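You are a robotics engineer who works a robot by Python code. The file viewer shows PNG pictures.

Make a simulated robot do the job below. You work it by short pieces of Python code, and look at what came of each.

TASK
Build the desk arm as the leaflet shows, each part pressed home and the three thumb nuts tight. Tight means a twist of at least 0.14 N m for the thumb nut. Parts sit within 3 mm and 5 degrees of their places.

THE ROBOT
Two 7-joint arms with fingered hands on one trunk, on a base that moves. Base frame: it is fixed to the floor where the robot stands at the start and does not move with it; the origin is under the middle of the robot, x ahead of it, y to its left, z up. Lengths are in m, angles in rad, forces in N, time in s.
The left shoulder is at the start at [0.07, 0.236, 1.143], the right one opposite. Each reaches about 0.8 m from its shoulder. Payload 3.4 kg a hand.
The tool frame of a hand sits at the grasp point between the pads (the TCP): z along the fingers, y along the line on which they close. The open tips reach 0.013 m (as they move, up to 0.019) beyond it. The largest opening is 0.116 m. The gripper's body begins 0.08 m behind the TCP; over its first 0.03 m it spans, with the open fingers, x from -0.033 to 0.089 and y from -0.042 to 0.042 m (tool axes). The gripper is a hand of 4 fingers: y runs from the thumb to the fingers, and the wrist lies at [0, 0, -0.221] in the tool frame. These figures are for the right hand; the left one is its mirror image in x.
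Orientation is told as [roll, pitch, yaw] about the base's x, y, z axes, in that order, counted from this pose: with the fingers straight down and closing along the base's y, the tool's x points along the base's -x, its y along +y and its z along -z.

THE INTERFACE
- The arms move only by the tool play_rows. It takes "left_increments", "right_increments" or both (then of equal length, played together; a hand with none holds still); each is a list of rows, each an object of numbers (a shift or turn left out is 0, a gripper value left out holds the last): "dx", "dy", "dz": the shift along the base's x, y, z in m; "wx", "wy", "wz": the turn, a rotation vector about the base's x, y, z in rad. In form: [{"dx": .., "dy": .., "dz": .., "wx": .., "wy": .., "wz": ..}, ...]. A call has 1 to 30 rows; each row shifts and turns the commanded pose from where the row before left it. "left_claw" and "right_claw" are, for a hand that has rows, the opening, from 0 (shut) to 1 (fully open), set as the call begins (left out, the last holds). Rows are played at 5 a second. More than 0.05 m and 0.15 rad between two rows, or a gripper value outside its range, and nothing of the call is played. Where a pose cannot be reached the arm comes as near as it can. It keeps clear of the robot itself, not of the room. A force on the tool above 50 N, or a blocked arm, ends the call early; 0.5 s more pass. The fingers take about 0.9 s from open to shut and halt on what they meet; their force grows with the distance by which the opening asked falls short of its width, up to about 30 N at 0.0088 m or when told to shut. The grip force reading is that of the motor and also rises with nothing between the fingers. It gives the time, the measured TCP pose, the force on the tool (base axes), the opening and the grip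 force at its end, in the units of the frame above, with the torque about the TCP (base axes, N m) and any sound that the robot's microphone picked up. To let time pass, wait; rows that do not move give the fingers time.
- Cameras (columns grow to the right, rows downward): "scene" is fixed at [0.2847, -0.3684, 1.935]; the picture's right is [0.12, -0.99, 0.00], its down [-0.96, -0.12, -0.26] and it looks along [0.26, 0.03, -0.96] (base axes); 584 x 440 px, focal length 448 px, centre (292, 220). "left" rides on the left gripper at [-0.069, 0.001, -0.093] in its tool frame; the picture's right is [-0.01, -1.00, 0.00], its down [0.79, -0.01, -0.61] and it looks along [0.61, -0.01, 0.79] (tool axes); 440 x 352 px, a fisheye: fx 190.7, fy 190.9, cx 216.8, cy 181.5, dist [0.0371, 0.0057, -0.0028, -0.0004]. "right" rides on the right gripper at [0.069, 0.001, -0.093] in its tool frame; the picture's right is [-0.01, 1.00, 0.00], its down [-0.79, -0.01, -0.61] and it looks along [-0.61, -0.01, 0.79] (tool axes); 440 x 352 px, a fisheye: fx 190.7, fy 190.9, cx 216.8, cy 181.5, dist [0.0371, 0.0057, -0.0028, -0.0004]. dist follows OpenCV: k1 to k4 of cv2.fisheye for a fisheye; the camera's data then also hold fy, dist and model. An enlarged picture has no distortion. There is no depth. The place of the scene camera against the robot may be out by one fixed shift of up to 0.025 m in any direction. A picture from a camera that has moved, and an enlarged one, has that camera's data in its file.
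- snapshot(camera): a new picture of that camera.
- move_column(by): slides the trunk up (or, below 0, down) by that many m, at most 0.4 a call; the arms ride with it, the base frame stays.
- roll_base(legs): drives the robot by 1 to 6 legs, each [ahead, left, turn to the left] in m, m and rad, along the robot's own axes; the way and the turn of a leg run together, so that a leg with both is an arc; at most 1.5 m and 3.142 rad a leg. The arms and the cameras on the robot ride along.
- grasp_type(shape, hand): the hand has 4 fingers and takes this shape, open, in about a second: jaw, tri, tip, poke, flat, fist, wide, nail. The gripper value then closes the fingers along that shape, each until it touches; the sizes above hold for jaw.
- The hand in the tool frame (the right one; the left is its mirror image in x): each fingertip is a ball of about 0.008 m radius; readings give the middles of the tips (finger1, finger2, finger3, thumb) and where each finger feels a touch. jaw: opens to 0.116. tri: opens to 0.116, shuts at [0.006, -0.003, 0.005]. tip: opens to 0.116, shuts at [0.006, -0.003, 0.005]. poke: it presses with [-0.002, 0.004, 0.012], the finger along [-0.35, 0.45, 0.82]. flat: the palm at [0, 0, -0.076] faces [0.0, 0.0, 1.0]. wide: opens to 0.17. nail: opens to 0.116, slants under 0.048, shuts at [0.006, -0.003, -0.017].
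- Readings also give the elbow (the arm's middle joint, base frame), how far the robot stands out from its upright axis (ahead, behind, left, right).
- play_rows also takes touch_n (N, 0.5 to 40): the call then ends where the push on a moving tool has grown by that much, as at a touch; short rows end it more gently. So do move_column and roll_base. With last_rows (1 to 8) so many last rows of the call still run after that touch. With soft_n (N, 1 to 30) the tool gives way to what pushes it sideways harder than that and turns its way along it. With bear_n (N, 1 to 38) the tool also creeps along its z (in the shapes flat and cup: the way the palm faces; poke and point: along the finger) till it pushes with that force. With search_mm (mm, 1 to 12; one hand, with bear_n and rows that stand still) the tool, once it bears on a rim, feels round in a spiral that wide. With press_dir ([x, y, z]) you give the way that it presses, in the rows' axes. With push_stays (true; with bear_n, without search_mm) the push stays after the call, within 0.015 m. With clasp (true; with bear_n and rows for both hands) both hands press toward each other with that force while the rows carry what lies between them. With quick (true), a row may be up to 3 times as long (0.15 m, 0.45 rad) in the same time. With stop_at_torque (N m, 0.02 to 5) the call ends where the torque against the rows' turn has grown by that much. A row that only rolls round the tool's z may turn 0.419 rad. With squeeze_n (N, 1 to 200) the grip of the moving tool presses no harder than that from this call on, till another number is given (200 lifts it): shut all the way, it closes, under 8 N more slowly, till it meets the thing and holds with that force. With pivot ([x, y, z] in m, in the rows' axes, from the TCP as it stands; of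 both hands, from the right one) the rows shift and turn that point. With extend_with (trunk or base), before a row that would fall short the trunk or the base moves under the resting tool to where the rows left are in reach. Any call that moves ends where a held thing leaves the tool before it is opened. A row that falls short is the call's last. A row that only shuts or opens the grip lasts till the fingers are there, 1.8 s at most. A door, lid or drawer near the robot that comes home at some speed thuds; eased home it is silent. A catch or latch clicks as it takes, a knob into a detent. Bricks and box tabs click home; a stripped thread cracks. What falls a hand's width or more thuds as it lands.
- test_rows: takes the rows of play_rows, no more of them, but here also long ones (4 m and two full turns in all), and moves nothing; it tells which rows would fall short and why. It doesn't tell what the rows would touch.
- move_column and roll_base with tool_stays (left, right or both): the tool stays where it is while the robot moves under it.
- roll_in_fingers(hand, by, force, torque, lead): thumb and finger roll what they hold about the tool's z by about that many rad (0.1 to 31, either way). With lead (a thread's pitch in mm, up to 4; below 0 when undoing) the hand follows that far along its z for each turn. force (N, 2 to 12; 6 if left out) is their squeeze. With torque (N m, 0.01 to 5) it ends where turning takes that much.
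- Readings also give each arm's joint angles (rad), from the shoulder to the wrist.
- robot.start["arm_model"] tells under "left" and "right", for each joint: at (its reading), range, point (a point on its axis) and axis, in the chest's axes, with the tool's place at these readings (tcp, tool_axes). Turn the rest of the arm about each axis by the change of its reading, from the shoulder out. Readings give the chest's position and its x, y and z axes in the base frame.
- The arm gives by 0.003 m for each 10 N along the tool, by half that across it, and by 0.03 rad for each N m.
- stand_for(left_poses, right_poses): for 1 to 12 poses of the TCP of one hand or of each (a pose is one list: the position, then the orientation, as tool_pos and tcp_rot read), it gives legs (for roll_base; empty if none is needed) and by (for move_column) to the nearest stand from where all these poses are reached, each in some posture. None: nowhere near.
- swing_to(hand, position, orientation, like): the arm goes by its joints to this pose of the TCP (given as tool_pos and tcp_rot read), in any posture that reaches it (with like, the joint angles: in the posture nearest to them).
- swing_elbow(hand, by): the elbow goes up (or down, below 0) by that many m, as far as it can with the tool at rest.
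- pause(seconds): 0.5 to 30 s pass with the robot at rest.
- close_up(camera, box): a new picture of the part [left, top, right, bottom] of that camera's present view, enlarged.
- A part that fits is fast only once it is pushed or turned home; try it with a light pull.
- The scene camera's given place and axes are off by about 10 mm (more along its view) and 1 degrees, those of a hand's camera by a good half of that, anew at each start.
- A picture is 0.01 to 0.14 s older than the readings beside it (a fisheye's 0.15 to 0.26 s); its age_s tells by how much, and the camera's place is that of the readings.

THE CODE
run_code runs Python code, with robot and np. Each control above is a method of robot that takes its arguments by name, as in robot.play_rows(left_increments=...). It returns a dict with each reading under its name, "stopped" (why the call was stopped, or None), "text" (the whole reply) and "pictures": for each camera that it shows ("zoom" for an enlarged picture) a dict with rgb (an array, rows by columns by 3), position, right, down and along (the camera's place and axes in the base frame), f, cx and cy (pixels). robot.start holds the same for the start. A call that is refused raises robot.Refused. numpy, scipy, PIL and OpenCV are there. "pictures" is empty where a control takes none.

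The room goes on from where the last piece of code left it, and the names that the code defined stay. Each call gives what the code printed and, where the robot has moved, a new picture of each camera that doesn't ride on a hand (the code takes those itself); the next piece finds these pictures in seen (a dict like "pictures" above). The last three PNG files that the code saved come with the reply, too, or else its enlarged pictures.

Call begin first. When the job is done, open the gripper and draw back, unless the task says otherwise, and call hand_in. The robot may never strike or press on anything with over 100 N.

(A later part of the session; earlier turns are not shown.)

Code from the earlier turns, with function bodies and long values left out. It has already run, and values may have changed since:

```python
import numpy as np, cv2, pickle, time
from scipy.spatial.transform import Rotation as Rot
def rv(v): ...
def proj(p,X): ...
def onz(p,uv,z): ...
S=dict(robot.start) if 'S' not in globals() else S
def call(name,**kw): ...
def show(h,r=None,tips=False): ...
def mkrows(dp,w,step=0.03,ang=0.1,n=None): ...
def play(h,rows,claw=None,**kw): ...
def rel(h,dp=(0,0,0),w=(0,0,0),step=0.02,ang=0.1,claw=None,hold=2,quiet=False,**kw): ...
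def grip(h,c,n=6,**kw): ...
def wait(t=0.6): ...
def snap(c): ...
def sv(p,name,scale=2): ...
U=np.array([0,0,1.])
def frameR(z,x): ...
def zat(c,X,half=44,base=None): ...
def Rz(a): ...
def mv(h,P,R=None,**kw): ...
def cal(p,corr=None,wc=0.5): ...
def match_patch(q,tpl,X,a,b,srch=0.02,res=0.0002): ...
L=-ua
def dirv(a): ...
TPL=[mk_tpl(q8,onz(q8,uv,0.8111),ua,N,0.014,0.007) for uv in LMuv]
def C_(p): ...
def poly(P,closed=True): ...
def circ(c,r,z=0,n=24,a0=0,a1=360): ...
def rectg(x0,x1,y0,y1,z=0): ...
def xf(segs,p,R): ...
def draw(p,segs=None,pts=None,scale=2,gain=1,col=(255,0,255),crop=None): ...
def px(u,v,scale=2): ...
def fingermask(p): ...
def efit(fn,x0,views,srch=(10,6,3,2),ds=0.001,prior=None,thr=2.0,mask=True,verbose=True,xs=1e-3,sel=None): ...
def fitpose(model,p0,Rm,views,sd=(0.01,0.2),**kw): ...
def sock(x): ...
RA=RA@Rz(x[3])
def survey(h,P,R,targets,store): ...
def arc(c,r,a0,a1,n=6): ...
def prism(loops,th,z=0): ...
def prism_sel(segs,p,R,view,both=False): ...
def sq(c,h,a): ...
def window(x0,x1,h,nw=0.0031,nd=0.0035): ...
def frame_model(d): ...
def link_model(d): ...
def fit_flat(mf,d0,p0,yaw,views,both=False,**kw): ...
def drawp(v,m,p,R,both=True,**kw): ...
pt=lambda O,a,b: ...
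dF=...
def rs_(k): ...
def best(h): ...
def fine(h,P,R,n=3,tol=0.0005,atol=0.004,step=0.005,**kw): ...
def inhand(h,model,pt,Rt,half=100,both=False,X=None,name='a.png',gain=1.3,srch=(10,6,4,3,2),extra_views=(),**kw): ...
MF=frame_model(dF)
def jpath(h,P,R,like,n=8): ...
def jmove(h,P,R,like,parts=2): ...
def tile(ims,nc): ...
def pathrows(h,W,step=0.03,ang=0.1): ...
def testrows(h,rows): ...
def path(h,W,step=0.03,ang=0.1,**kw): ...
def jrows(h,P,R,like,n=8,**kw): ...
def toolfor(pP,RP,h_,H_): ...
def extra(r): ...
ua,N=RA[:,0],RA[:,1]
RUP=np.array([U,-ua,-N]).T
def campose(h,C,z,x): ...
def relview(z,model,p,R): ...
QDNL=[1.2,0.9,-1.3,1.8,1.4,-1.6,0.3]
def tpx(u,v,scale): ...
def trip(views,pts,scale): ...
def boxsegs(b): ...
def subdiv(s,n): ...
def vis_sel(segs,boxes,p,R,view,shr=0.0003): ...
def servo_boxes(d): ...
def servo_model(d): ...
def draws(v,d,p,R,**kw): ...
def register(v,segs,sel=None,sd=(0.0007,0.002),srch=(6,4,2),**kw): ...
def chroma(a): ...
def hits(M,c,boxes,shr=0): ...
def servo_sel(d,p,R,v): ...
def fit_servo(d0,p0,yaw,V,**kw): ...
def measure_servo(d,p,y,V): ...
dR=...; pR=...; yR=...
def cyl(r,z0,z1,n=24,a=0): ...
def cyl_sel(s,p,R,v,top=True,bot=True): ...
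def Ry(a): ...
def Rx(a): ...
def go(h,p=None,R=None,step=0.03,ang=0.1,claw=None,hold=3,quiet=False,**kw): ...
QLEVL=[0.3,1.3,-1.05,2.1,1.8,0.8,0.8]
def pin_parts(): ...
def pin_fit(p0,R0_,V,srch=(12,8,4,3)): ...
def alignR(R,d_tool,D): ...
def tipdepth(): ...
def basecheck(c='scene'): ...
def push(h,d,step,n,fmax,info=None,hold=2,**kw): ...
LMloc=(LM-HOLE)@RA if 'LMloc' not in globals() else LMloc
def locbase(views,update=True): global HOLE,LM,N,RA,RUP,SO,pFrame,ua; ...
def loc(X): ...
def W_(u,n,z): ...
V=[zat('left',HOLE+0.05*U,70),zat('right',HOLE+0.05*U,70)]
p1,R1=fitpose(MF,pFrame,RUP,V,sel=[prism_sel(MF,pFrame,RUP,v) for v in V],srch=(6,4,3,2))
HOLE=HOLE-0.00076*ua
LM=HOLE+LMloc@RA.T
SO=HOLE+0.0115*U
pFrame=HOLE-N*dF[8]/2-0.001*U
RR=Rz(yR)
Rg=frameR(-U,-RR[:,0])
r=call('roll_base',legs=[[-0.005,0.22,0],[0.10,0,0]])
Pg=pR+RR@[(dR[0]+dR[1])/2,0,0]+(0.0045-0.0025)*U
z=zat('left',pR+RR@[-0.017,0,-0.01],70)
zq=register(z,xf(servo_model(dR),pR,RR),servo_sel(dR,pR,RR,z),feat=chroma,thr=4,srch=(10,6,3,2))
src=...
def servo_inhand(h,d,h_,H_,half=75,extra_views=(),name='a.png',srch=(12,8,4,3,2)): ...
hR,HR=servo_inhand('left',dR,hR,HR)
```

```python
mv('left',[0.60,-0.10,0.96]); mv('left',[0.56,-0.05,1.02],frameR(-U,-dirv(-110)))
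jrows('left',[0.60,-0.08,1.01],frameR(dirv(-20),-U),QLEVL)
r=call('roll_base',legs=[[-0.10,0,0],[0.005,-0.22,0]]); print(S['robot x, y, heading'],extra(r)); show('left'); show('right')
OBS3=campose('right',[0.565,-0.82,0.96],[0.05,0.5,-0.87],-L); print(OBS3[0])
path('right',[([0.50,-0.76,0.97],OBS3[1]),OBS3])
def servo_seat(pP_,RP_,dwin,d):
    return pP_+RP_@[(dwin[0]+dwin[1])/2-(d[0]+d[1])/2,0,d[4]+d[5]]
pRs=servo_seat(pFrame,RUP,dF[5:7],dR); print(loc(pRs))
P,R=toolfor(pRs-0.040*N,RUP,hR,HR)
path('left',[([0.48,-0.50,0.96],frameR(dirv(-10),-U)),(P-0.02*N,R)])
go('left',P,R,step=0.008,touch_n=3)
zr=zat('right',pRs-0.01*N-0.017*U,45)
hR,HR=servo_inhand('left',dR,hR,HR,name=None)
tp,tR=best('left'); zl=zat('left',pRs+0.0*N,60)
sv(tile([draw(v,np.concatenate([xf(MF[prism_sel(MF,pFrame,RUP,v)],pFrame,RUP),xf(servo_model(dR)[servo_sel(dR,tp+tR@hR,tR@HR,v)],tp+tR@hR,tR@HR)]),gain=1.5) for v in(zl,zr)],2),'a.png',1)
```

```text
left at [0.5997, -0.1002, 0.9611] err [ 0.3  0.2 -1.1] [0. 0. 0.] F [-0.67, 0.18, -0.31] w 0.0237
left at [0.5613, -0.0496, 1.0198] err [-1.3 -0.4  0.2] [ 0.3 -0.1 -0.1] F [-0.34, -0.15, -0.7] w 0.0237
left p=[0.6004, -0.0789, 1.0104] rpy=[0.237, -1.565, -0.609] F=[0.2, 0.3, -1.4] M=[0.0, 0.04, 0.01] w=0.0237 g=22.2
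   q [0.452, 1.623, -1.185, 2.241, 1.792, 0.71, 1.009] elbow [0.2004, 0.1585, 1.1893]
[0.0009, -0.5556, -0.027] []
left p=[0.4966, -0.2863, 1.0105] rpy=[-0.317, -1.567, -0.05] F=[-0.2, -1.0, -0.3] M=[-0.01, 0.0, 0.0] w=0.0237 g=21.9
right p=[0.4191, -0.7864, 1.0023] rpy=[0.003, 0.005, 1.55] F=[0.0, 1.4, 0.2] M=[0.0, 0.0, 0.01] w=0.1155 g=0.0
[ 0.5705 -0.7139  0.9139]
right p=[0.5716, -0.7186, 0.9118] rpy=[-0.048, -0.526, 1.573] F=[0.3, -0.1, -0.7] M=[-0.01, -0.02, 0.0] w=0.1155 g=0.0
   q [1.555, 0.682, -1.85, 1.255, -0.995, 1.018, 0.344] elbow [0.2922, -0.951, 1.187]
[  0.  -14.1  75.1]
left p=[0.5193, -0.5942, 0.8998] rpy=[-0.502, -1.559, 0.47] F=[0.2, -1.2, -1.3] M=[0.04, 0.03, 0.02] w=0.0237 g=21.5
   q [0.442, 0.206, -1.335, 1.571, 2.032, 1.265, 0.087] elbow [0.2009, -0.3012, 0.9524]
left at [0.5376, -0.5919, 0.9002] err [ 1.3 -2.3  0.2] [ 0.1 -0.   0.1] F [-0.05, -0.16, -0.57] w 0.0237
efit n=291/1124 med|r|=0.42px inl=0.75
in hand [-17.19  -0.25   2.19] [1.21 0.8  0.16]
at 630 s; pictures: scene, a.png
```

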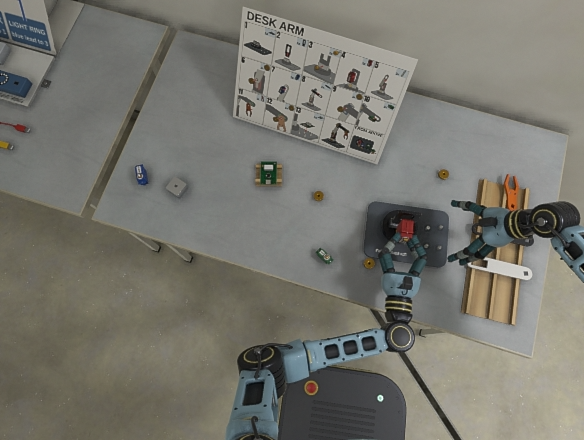

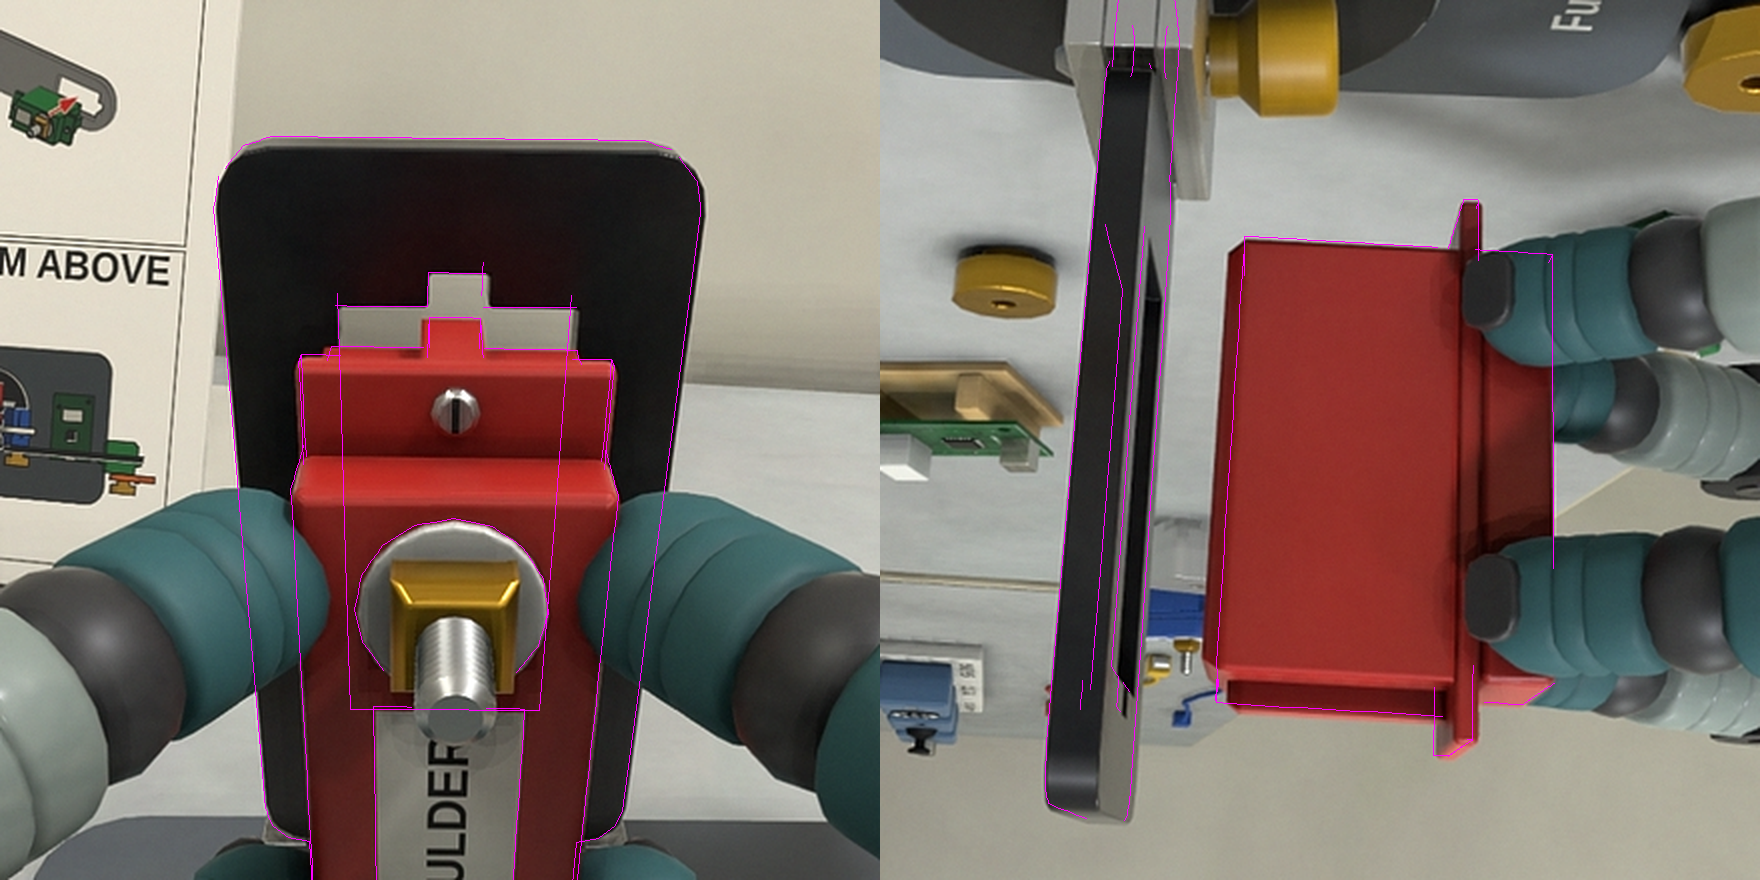

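```python
src=r'''
def servo_boxes(d):
    xa,xb,hw,H,zf,tf,ear,l0,l1,lw,sh,sz,sa,zt,dr=d; c=0.0018
    return [(xb,xa,-hw,hw,-H,0),(xb-ear,xa+ear,-hw,hw,-zf-tf,-zf),(xa,xa+0.003,-0.0028,0.0028,-H,-zf-tf),(-sh,sh,-sh,sh,0,sz),(-.003,.003,-.003,.003,0,zt-0.0008),(xb+c,xa-c,-hw+c,hw-c,-H-c,-H+0.001)]
def relerr(p,R,pT,RT,lead):
    """offset of the point lead (part frame) and the turn, in base-local axes (u,n,z)"""
    e=RA.T@((p+R@np.array(lead))-(pT+RT@np.array(lead))); w=RA.T@Rot.from_matrix(R@RT.T).as_rotvec()
    print('offset mm',(e*1000).round(2),'turn deg',np.degrees(w).round(2)); return e,w
def correct(h,p,R,pT,RT,step=0.003,**kw):
    """move the hand so that the part now at (p,R) goes to (pT,RT)"""
    tp,tR=best(h); D=RT@R.T
    r=play(h,mkrows(pT+D@(tp-p)-tp,Rot.from_matrix(D).as_rotvec(),step,0.02)+[{}]*3,**kw)
    if r['stopped']: show(h,r)
    return r
def servo_rel(h,d,h_,H_,M,pM,RM,X,halves=(60,45),name='a.png',both=False):
    o='right' if h=='left' else 'left'
    V=[zat(h,X,halves[0]),zat(o,X,halves[1])]; tp,tR=best(h); p0,R_=tp+tR@h_,tR@H_; m=servo_model(d); W=[]
    for v in V:
        q=C_(v); mk=np.zeros(q['rgb'].shape[:2],np.uint8)
        for b in servo_boxes(d)[:3]:
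            uv=proj(q,xf(boxsegs(b),p0,R_).reshape(-1,3)); cv2.fillConvexPoly(mk,cv2.convexHull(uv.astype(np.int32)),1)
        q2=dict(q); q2['mask']=cv2.dilate(mk,np.ones((13,13),np.uint8))>0
        q2=register(q2,xf(M,pM,RM),prism_sel(M,pM,RM,v,both),srch=(8,5,3,2)); q2.pop('mask'); W.append(q2)
    print('reg',[(RA.T@v['reg'][:3]*1000).round(1) for v in W])
    p0,R_=W[0]['tp']+W[0]['tR']@h_,W[0]['tR']@H_
    p1,R1=fitpose(m,p0,R_,W,sel=[servo_sel(d,p0,R_,v) for v in W],srch=(8,5,3,2),feat=chroma,thr=4,sd=(0.005,0.1))
    if name: sv(tile([draw(v,np.concatenate([xf(M[prism_sel(M,pM,RM,v,both)],pM,RM),xf(m[servo_sel(d,p1,R1,v)],p1,R1)]),gain=1.5,scale=1.7) for v in W],2),name,1)
    return p1,R1
'''
open('/workdir/tools21.py','w').write(src); exec(src)
LEADR=[-0.017,0,-0.04]
p1,R1=servo_rel('left',dR,hR,HR,MF,pFrame,RUP,pRs-0.005*U-0.0*N,halves=(75,50),name=None); relerr(p1,R1,pRs,RUP,LEADR)
correct('left',p1,R1,pRs-0.0335*N,RUP,touch_n=3)
p1,R1=servo_rel('left',dR,hR,HR,MF,pFrame,RUP,pRs-0.005*U-0.0*N,halves=(75,50)); relerr(p1,R1,pRs,RUP,LEADR)
```

```text
reg [array([ 0.2, -0.5, -0. ]), array([-0.7, -0.8,  0.3])]
efit n=458/2250 med|r|=0.68px inl=0.68
offset mm [ -0.9  -40.93  -0.1 ] turn deg [-0.84 -0.07 -1.  ]
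reg [array([ 0.1,  0.7, -0.6]), array([2. , 0.8, 0.4])]
efit n=475/2254 med|r|=0.55px inl=0.71
offset mm [  0.18 -32.94  -0.3 ] turn deg [-0.27  0.61  0.78]
at 631 s; pictures: scene, a.png
```

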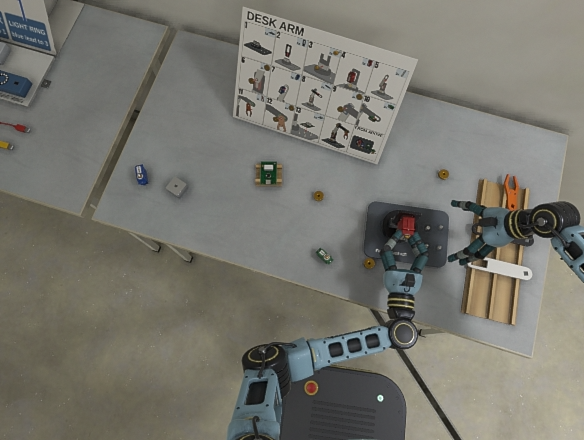

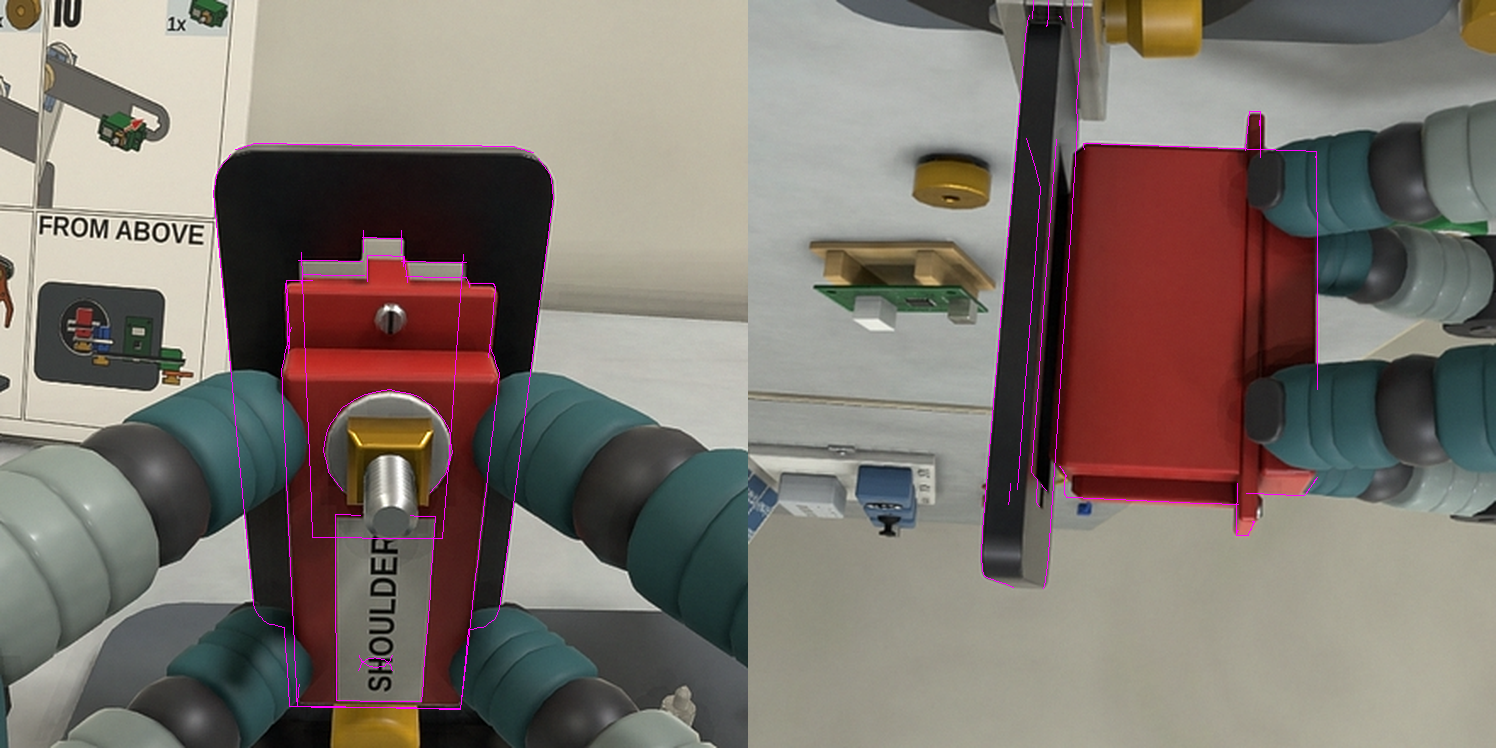

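```python
tp,tR=best('left'); hR,HR=tR.T@(p1-tp),tR.T@R1
correct('left',p1,R1,pRs-0.0325*N-0.0002*ua,rv(RA@np.radians([0,0,0.2]))@RUP,touch_n=3)
def sdepth():
    tp,tR=best('left'); return (RA.T@(tp+tR@hR-pRs)*1000).round(1)
push('left',N,0.002,8,3,sdepth)
zl=zat('left',pRs,60); zr=zat('right',pRs-0.017*U,45)
sv(tile([draw(zl,gain=1.5,scale=1.5),draw(zr,gain=1.5,scale=1.5)],2),'a.png',1)
```

```text
0 [ -0.8 -30.4   1.5] F [-0.5  0.1 -0.2] M [0.02, 0.02, 0.0]
   1 [ -0.2 -29.1   0.8] F [-0.3 -0.1 -0.8] M [0.01, 0.02, 0.01]
   2 [ -0.8 -27.1   1.3] F [ 0.9 -0.9 -0.1] M [-0.01, -0.03, 0.0]
   3 [ -0.7 -25.    1.2] F [ 0.4  0.3 -0.6] M [-0.03, -0.04, -0.03]
   4 [ -0.6 -23.9   2.1] F [ 0.6  0.1 -0.9] M [-0.01, 0.05, 0.0]
   5 [ -0.4 -21.4   0.4] F [ 0.4 -0.8  0.2] M [-0.04, 0.0, -0.02]
   6 [ -0.6 -20.5   1.1] F [ 0.4 -1.   1.2] M [0.0, -0.04, -0.01]
   7 [ -0.7 -18.2   0.5] F [ 1.  -0.8  1.1] M [-0.06, -0.07, -0.02]
at 638 s; pictures: scene, a.png
```

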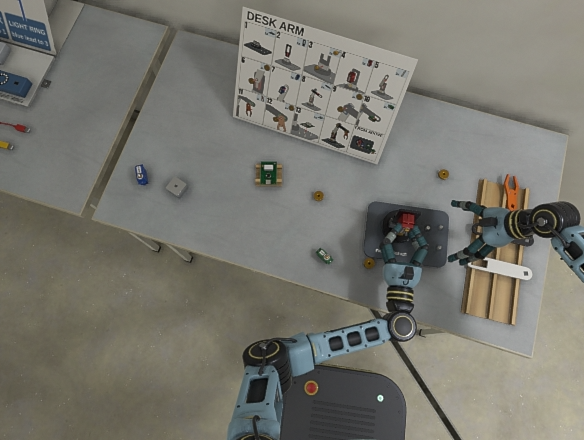

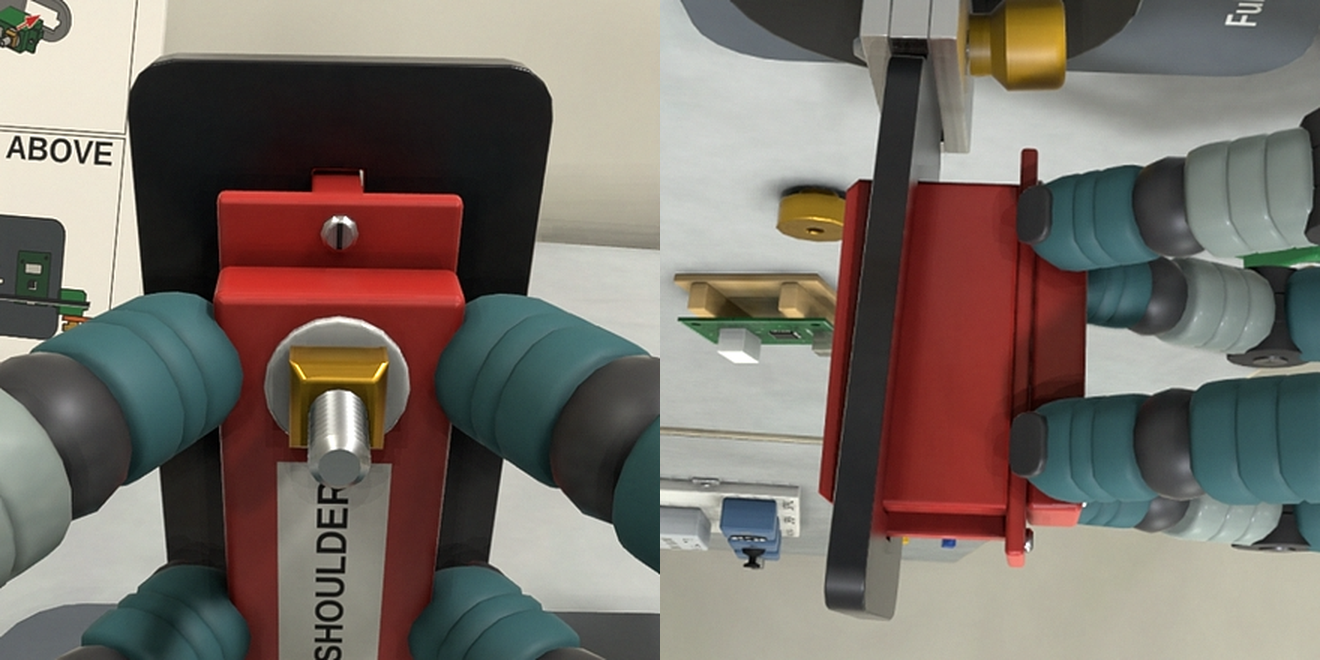

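```python
rel('left',0.0003*ua+0.0003*U,hold=1,quiet=True)
push('left',N,0.002,7,4,sdepth)
push('left',N,0.001,12,7,sdepth)
zl=zat('left',pRs,60); zr=zat('right',pRs-0.017*U,45)
sv(tile([draw(zl,gain=1.5,scale=1.5),draw(zr,gain=1.5,scale=2)],2),'a.png',1)
```

```text
0 [ -0.8 -15.7   1.9] F [-0.  -0.4  0.9] M [-0.04, 0.02, -0.03]
   1 [ -0.5 -13.4   0.5] F [ 0.6 -0.3  1.5] M [-0.04, 0.0, 0.0]
   2 [ -1.3 -11.5   1. ] F [ 0.7 -0.9 -0.1] M [0.0, -0.01, 0.0]
   3 [-0.9 -8.2  1.5] F [ 1.  -0.6 -0.8] M [-0.06, 0.07, -0.01]
   4 [-0.2 -6.5  1. ] F [-0.1  0.2 -0.9] M [-0.02, 0.04, -0.02]
   5 [ 0.1 -4.4  1.7] F [ 0.6 -0.3 -1. ] M [0.01, 0.01, -0.01]
   6 [-0.1 -2.4  1.7] F [-0.  -0.1 -0.9] M [0.02, 0.05, -0.01]
   0 [ 0.3 -2.5  1.8] F [-0.4  0.5 -0.9] M [0.0, 0.05, -0.02]
   1 [ 0.2 -0.9  1. ] F [-0.3 -0.1 -1.2] M [0.01, -0.01, 0.0]
   2 [ 0.1 -0.6  1.3] F [ 0.1 -0.8 -0.4] M [0.02, 0.05, -0.02]
   3 [ 0.1 -0.3  1.3] F [ 0.  -1.6 -1.1] M [0.0, 0.1, -0.03]
   4 [-0.5  1.2  1.3] F [ 0.1 -3.9 -1. ] M [-0.02, 0.12, -0.07]
   5 [-0.5  1.2  1. ] F [ 0.1 -4.4  0.7] M [-0.05, 0.11, -0.06]
   6 [-0.5  1.5  1.1] F [ 0.  -5.8 -0.6] M [-0.03, 0.14, -0.04]
   7 [0.1 0.9 1.4] F [ 0.1 -8.7 -0.9] M [-0.03, 0.22, -0.1]
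at 651 s; pictures: scene, a.png
```

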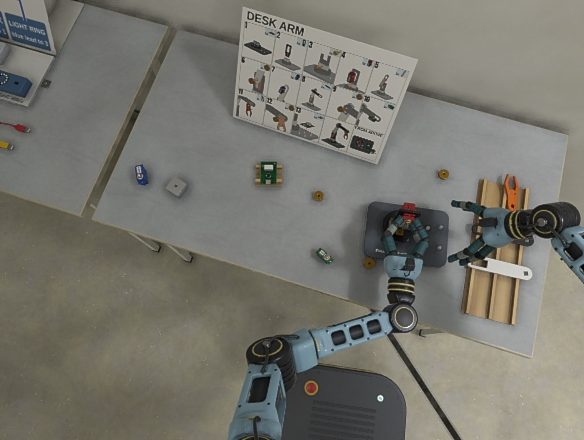

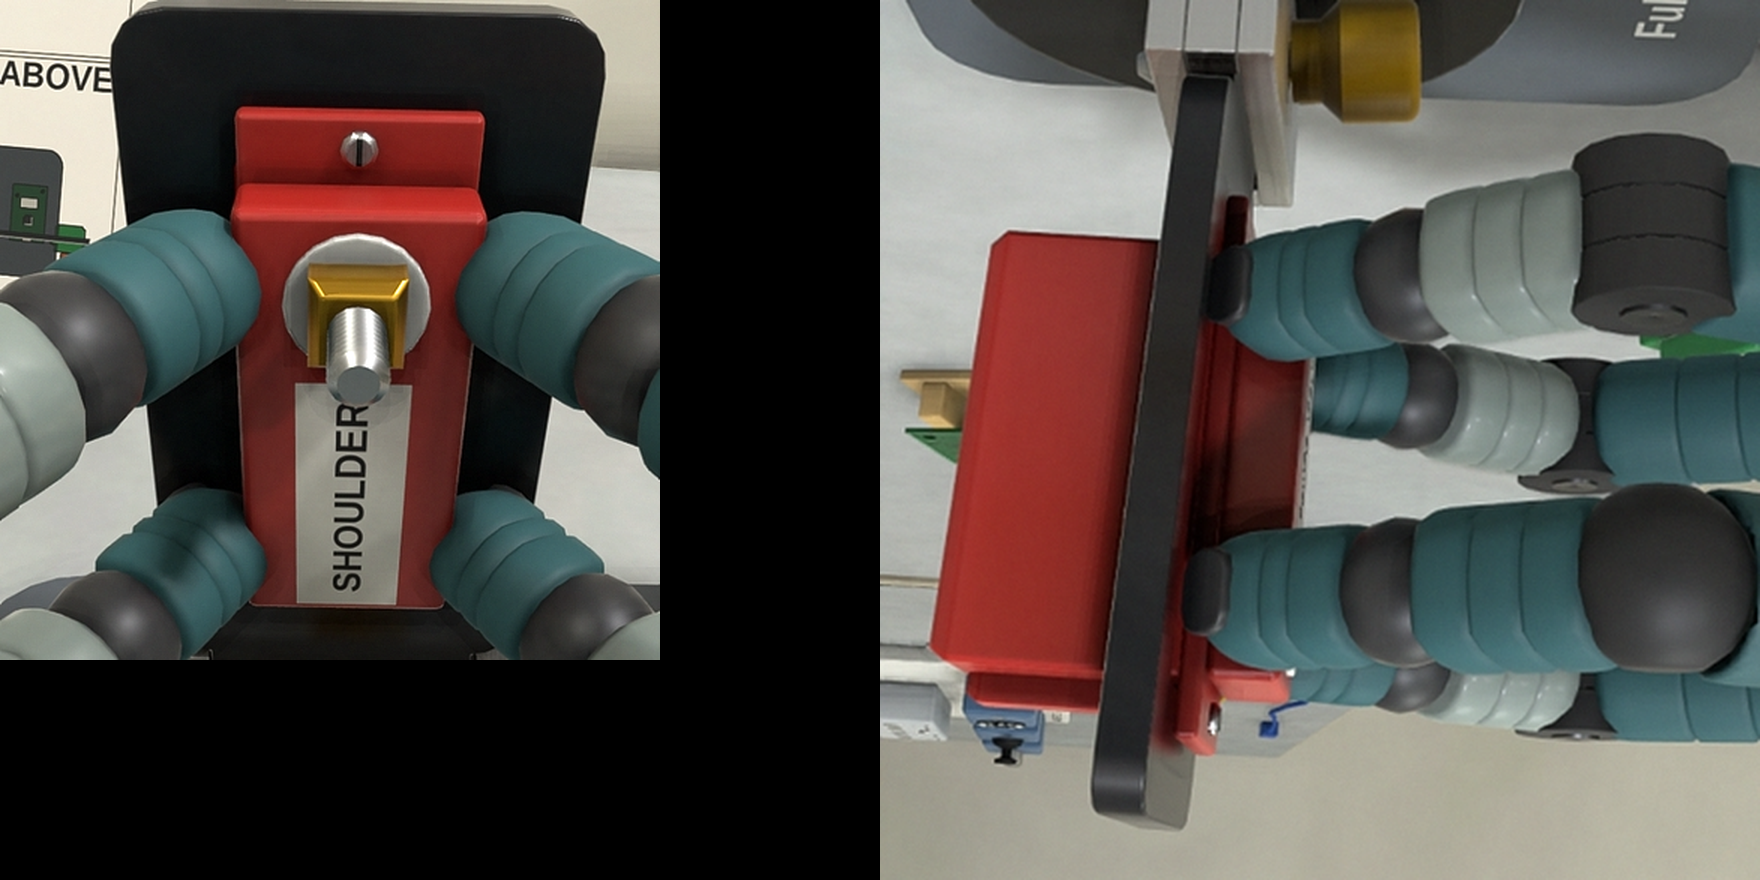

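```python
OBS4=campose('right',[0.586,-0.80,0.96],[0.05,0.5,-0.87],-L)
mv('right',*OBS4); wait(0.5); show('left',tips=True); print(S.get('left_touch'), loc(cal(snap('right'))['position']))
zr=zat('right',pRs-0.017*U+0.01*N,40); sv(draw(zr,gain=1.6,scale=2.6),'a.png',1)
```

```text
right at [0.5907, -0.6936, 0.915] err [ 0.8 -0.3 -1.1] [-0.3  0.  -0. ] F [0.35, 0.22, -0.08] w 0.1155
left p=[0.5817, -0.5943, 0.9006] rpy=[-1.501, -1.563, 1.48] F=[-8.48, 0.02, -0.66] M=[0.02, 0.26, -0.07] w=0.0236 g=21.4
   tips=[[-0.0192, 0.0165, 0.004], [0.0186, 0.0167, 0.0044], [0.0193, -0.0176, 0.0035], [-0.0179, -0.0192, 0.0041]]
[[-0.0186, 0.0119, 0.0042], [0.0187, 0.0133, 0.0045], [0.0193, -0.0131, 0.0049], [-0.0186, -0.0145, 0.0042]] [200.9  -4.4 113. ]
at 653 s; pictures: scene, a.png
```

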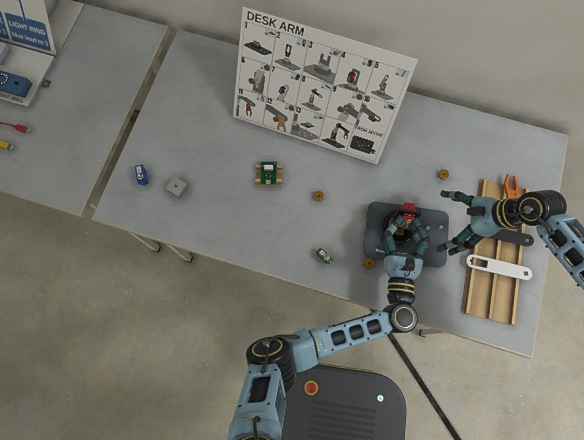

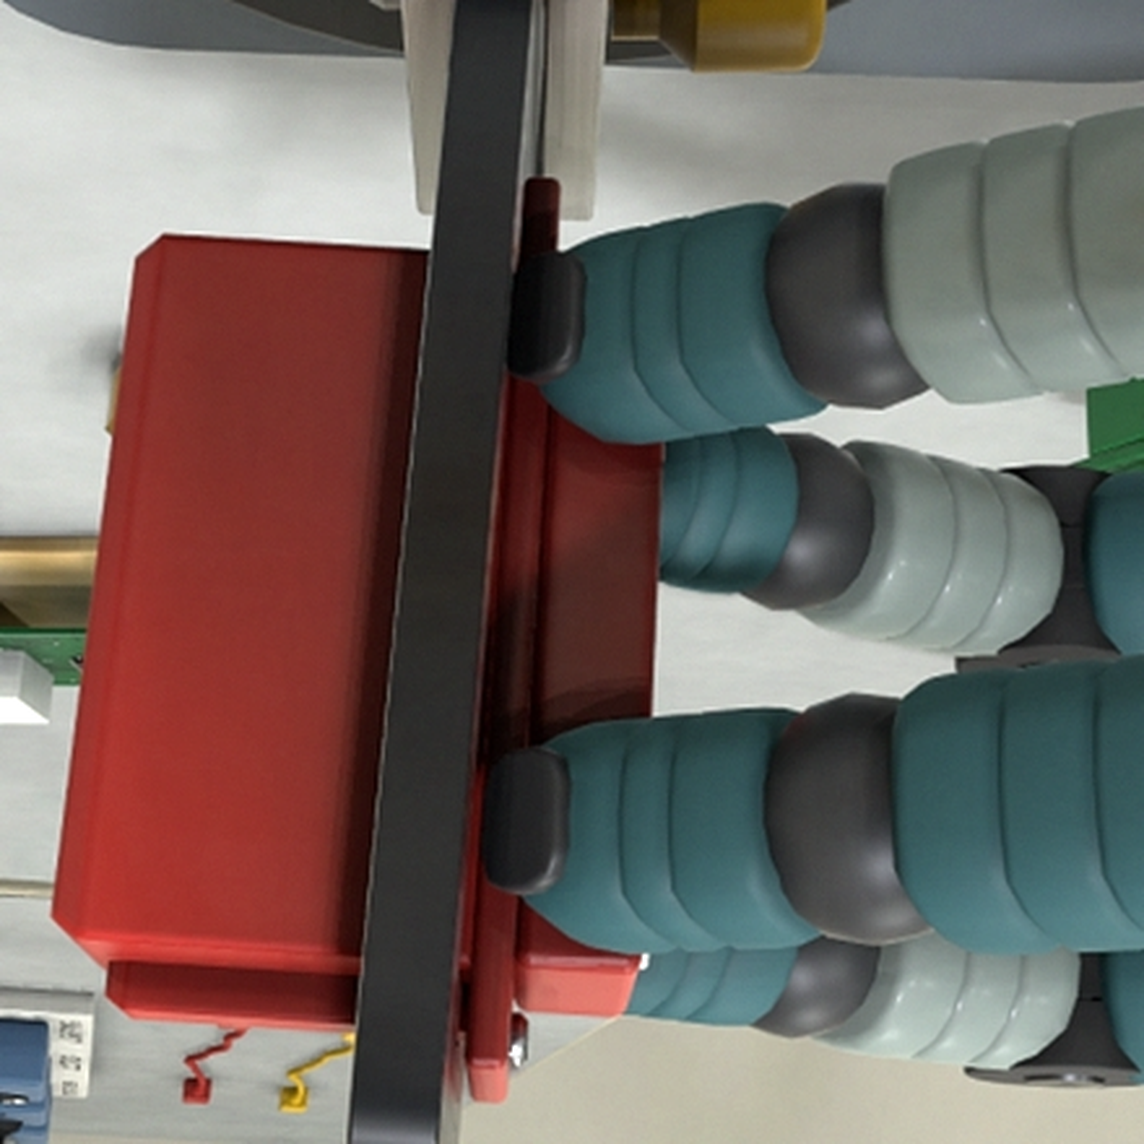

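```python
tp,tR=best('left'); piv=tp+tR@hR+tR@HR@[-0.048,0,-0.0116]-tp
for i in range(4):
    r=play('left',mkrows([0,0,0],-ua*np.radians(0.5),n=1)+[{}]*3,pivot=[float(a) for a in piv],touch_n=6)
    Fm=RA.T@np.array(S['left_mean force']); M=RA.T@np.array(S['left_moment']); print(sdepth(),Fm.round(1),M.round(2),'contact z,u',(M[0]/-Fm[1]*1000).round(1),(M[2]/Fm[1]*1000).round(1),*extra(r))
    if M[0]/-Fm[1]>-0.008 or r['stopped']: break
zr=zat('right',pRs-0.017*U+0.01*N,40); sv(draw(zr,gain=1.6,scale=2.0),'a.png',1)
```

```text
[ 0.3 -0.1  1.4] [ 0.3 -8.5 -0.5] [-0.26 -0.02 -0.14] contact z,u -30.7 16.6
[-0.4  0.5  2.1] [ -0.1 -10.5  -0.7] [-0.26  0.07 -0.05] contact z,u -25.0 4.8
[-0.2  0.9  1.5] [ -0.1 -11.2  -1.1] [-0.19  0.05 -0.07] contact z,u -17.1 6.2
[-0.6  2.8  2.1] [ -0.4 -11.5  -1.9] [-0.06 -0.01 -0.08] contact z,u -5.2 6.9
at 657 s; pictures: scene, a.png
```

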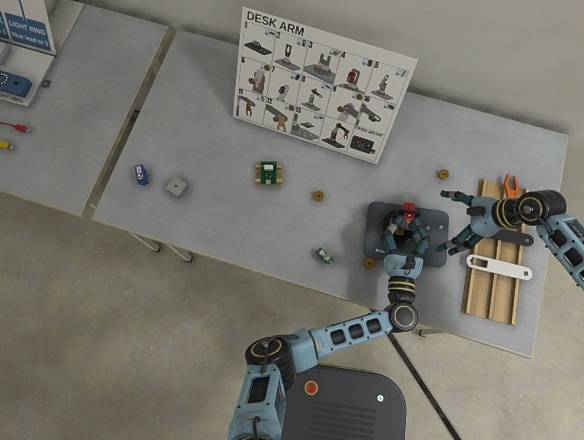

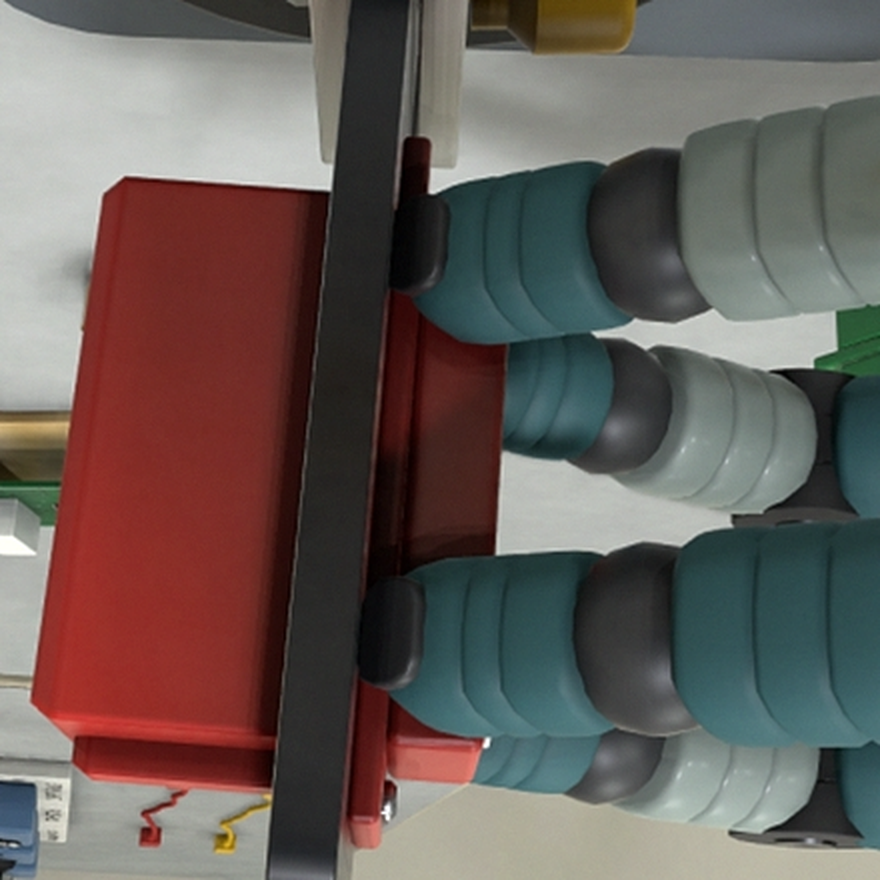

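```python
src=r'''
def pulltest(h,d,info,fmax=3,free=4,n=20):
    """unload along -d and pull lightly; stops when held (fmax) or after `free` force-free steps"""
    k=0
    for i in range(n):
        f=-np.dot(S.get(h+'_mean force',S[h+'_wrist_force']),d)
        r=play(h,mkrows(-np.array(d)*(0.002 if f>6 else 0.001),[0,0,0],n=1)+[{}]*2); f=-np.dot(S[h+'_mean force'],d)
        print('  ',info(),'push %.1f'%f,S[h+'_moment'],*extra(r))
        if f<-fmax: return True
        k+=abs(f)<1
        if k>=free: return False
'''
open('/workdir/tools22.py','w').write(src); exec(src)
print(pulltest('left',N,sdepth,free=6))
zr=zat('right',pRs-0.017*U+0.01*N,40); sv(draw(zr,gain=1.6,scale=2.0),'a.png',1)
```

```text
[-0.6  2.6  2.1] push 8.3 [0.02, 0.0, -0.1]
   [-0.2  2.   2. ] push 3.6 [0.0, 0.0, -0.08]
   [-0.9  1.6  1.7] push 1.9 [-0.02, -0.04, 0.0]
   [0.4 0.2 2.8] push 0.0 [0.02, -0.08, -0.04]
   [0.5 0.  2.7] push -0.4 [0.02, -0.08, -0.06]
   [ 1.3 -2.2  1.4] push -0.3 [0.01, -0.03, 0.01]
   [ 0.3 -3.6  1.9] push -0.0 [0.03, 0.01, -0.01]
   [ 0.3 -3.7  1.9] push -0.2 [-0.02, 0.02, 0.0]
   [ 0.8 -4.   2.5] push -0.1 [0.0, 0.0, -0.01]
False
at 663 s; pictures: scene, a.png
```

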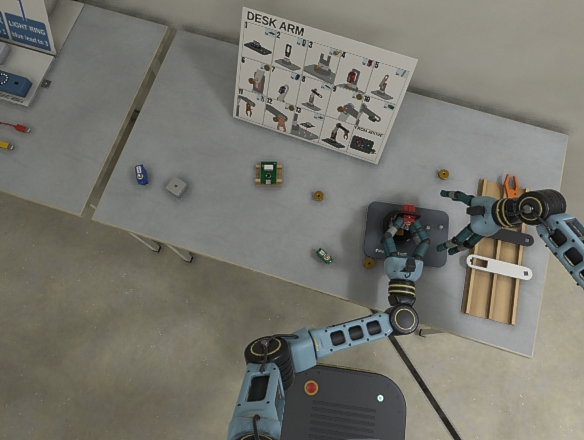

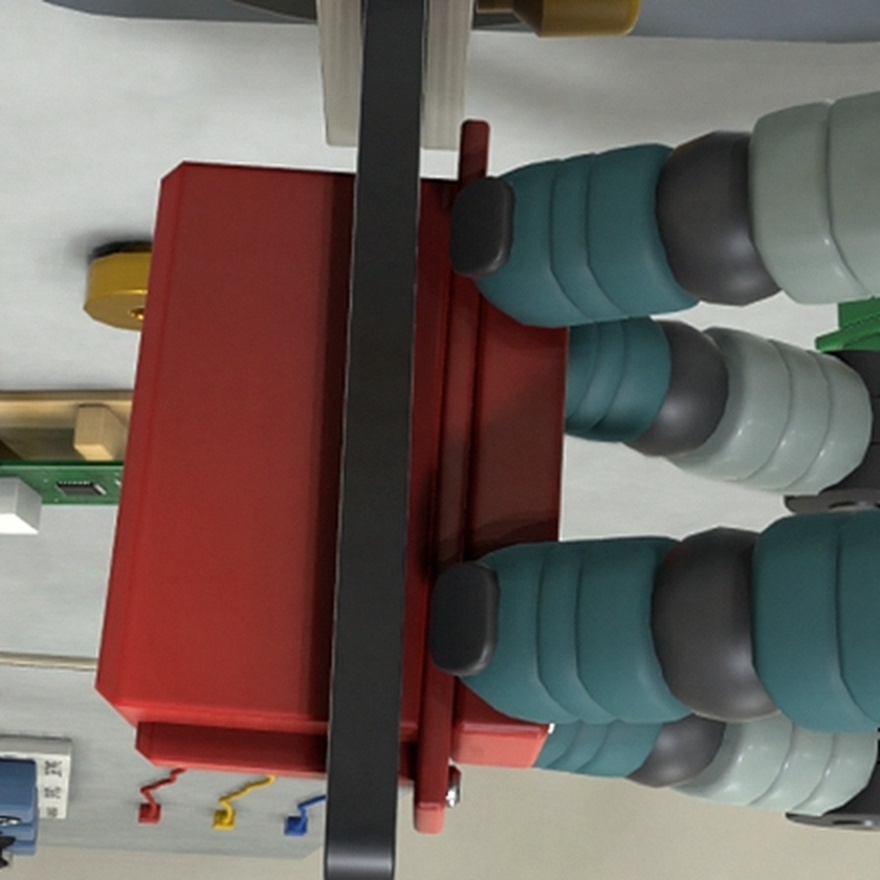

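```python
rel('left',[0,0,0],w=ua*np.radians(0.8),hold=1,quiet=True)
push('left',N,0.0015,10,4,sdepth)
grip('left',0.36,n=5)
rel('left',-0.035*N,step=0.006)
zr=zat('right',pRs-0.017*U+0.01*N,45); sv(draw(zr,gain=1.6,scale=2.0),'a.png',1)
```

```text
0 [ 0.9 -3.3  1.2] F [ 0.  -0.   0.5] M [0.01, -0.06, -0.05]
   1 [ 0.3 -1.7  2.7] F [-0.3  0.1 -0.2] M [-0.01, 0.01, 0.01]
   2 [ 0.4 -0.2  1.9] F [ 0.1  0.2 -1. ] M [-0.01, -0.01, 0.0]
   3 [0.4 1.3 1.8] F [-0.  -0.7 -0.5] M [0.02, 0.02, 0.0]
   4 [0.5 1.7 1.9] F [-0.  -3.8 -0.4] M [-0.02, 0.09, -0.06]
   5 [0.5 1.9 1.9] F [ 0.2 -6.1 -0.6] M [0.0, 0.13, -0.12]
left p=[0.5807, -0.5961, 0.9012] rpy=[-0.336, -1.545, 0.314] F=[-0.38, 0.08, -0.26] M=[0.0, -0.02, 0.01] w=0.0414 g=0.2
   tips=[[-0.019, 0.0288, 0.0054], [0.0193, 0.0291, 0.0044], [0.0186, -0.0288, 0.0048], [-0.0174, -0.0287, 0.0047]]
left p=[0.5493, -0.5927, 0.9003] rpy=[-0.749, -1.548, 0.734] F=[-0.37, -0.14, 0.31] M=[-0.01, 0.01, -0.01] w=0.0414 g=0.1
at 674 s; pictures: scene, a.png
```

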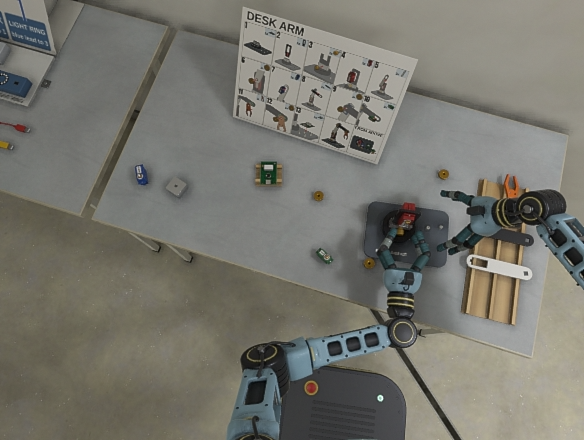

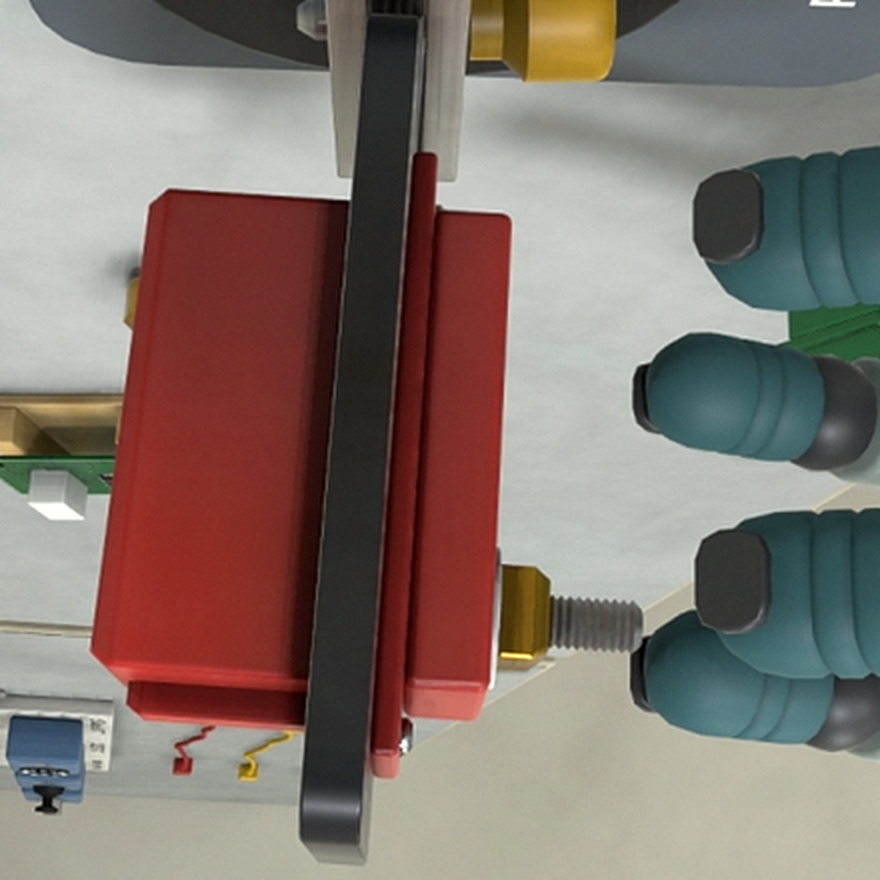

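```python
grip('left',0.0,n=5,squeeze_n=20)
Rl=frameR(N,-U); ctr=pRs-0.018*U
Ppress=ctr-Rl@np.array([0.019,0,0.013])
fine('left',Ppress-0.012*N,Rl,n=2,tol=0.001,touch_n=3)
def pd(): return (RA.T@(best('left')[0]-Ppress)*1000).round(1)
push('left',N,0.002,6,2,pd)
push('left',N,0.001,16,11,pd)
zr=zat('right',pRs-0.017*U+0.01*N,45); sv(draw(zr,gain=1.6,scale=2.0),'a.png',1)
```

```text
left p=[0.5493, -0.5927, 0.9003] rpy=[-0.763, -1.547, 0.749] F=[-0.03, -0.03, 0.0] M=[-0.03, 0.0, -0.01] w=0.0 g=20.1
   tips=[[-0.019, 0.0069, 0.0033], [0.0195, 0.0091, 0.0041], [0.0182, -0.0021, 0.0036], [-0.0178, -0.0037, 0.0045]]
fine err mm [-0.41 -1.26 -0.97] deg [-0.01  0.25 -0.25] F [0.33, 0.07, 0.33]
   0 [ 0.1 -8.8 -0.4] F [-0.3  0.1  0. ] M [-0.01, 0.01, 0.01]
   1 [-0.5 -6.3 -0.4] F [-0.2  0.5 -0.3] M [-0.01, -0.05, -0.01]
   2 [-0.7 -5.5 -0.1] F [-0.   0.2  0.4] M [-0.01, -0.01, -0.03]
   3 [-0.9 -3.4 -1. ] F [ 0.  -0.   0.3] M [0.0, 0.05, 0.0]
   4 [-0.  -1.8 -0.5] F [ 0.   0.1 -0.2] M [0.03, -0.01, 0.0]
   5 [0.1 0.5 0.2] F [ 0.   0.3 -0.4] M [0.0, -0.01, 0.0]
   0 [-0.2  0.9 -0.1] F [-0.2 -1.6  0.1] M [-0.01, 0.03, 0.01]
   1 [-0.3  1.6  0.8] F [ 0.8 -3.5 -0.8] M [-0.01, 0.09, -0.03]
   2 [-0.2  1.7  0.8] F [ 0.4 -5.6 -0.7] M [-0.03, 0.16, 0.0]
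   3 [-0.   1.8  0.7] F [-0.2 -6.6  1.2] M [0.01, 0.15, 0.05]
   4 [-0.1  2.2 -0.3] F [ -1.1 -10.3   2.1] M [0.03, 0.22, 0.06] heard: snap
   5 [ 0.1  2.3 -0.3] F [ -1.  -12.    2.1] M [0.04, 0.26, 0.02]
at 689 s; pictures: scene, a.png
```

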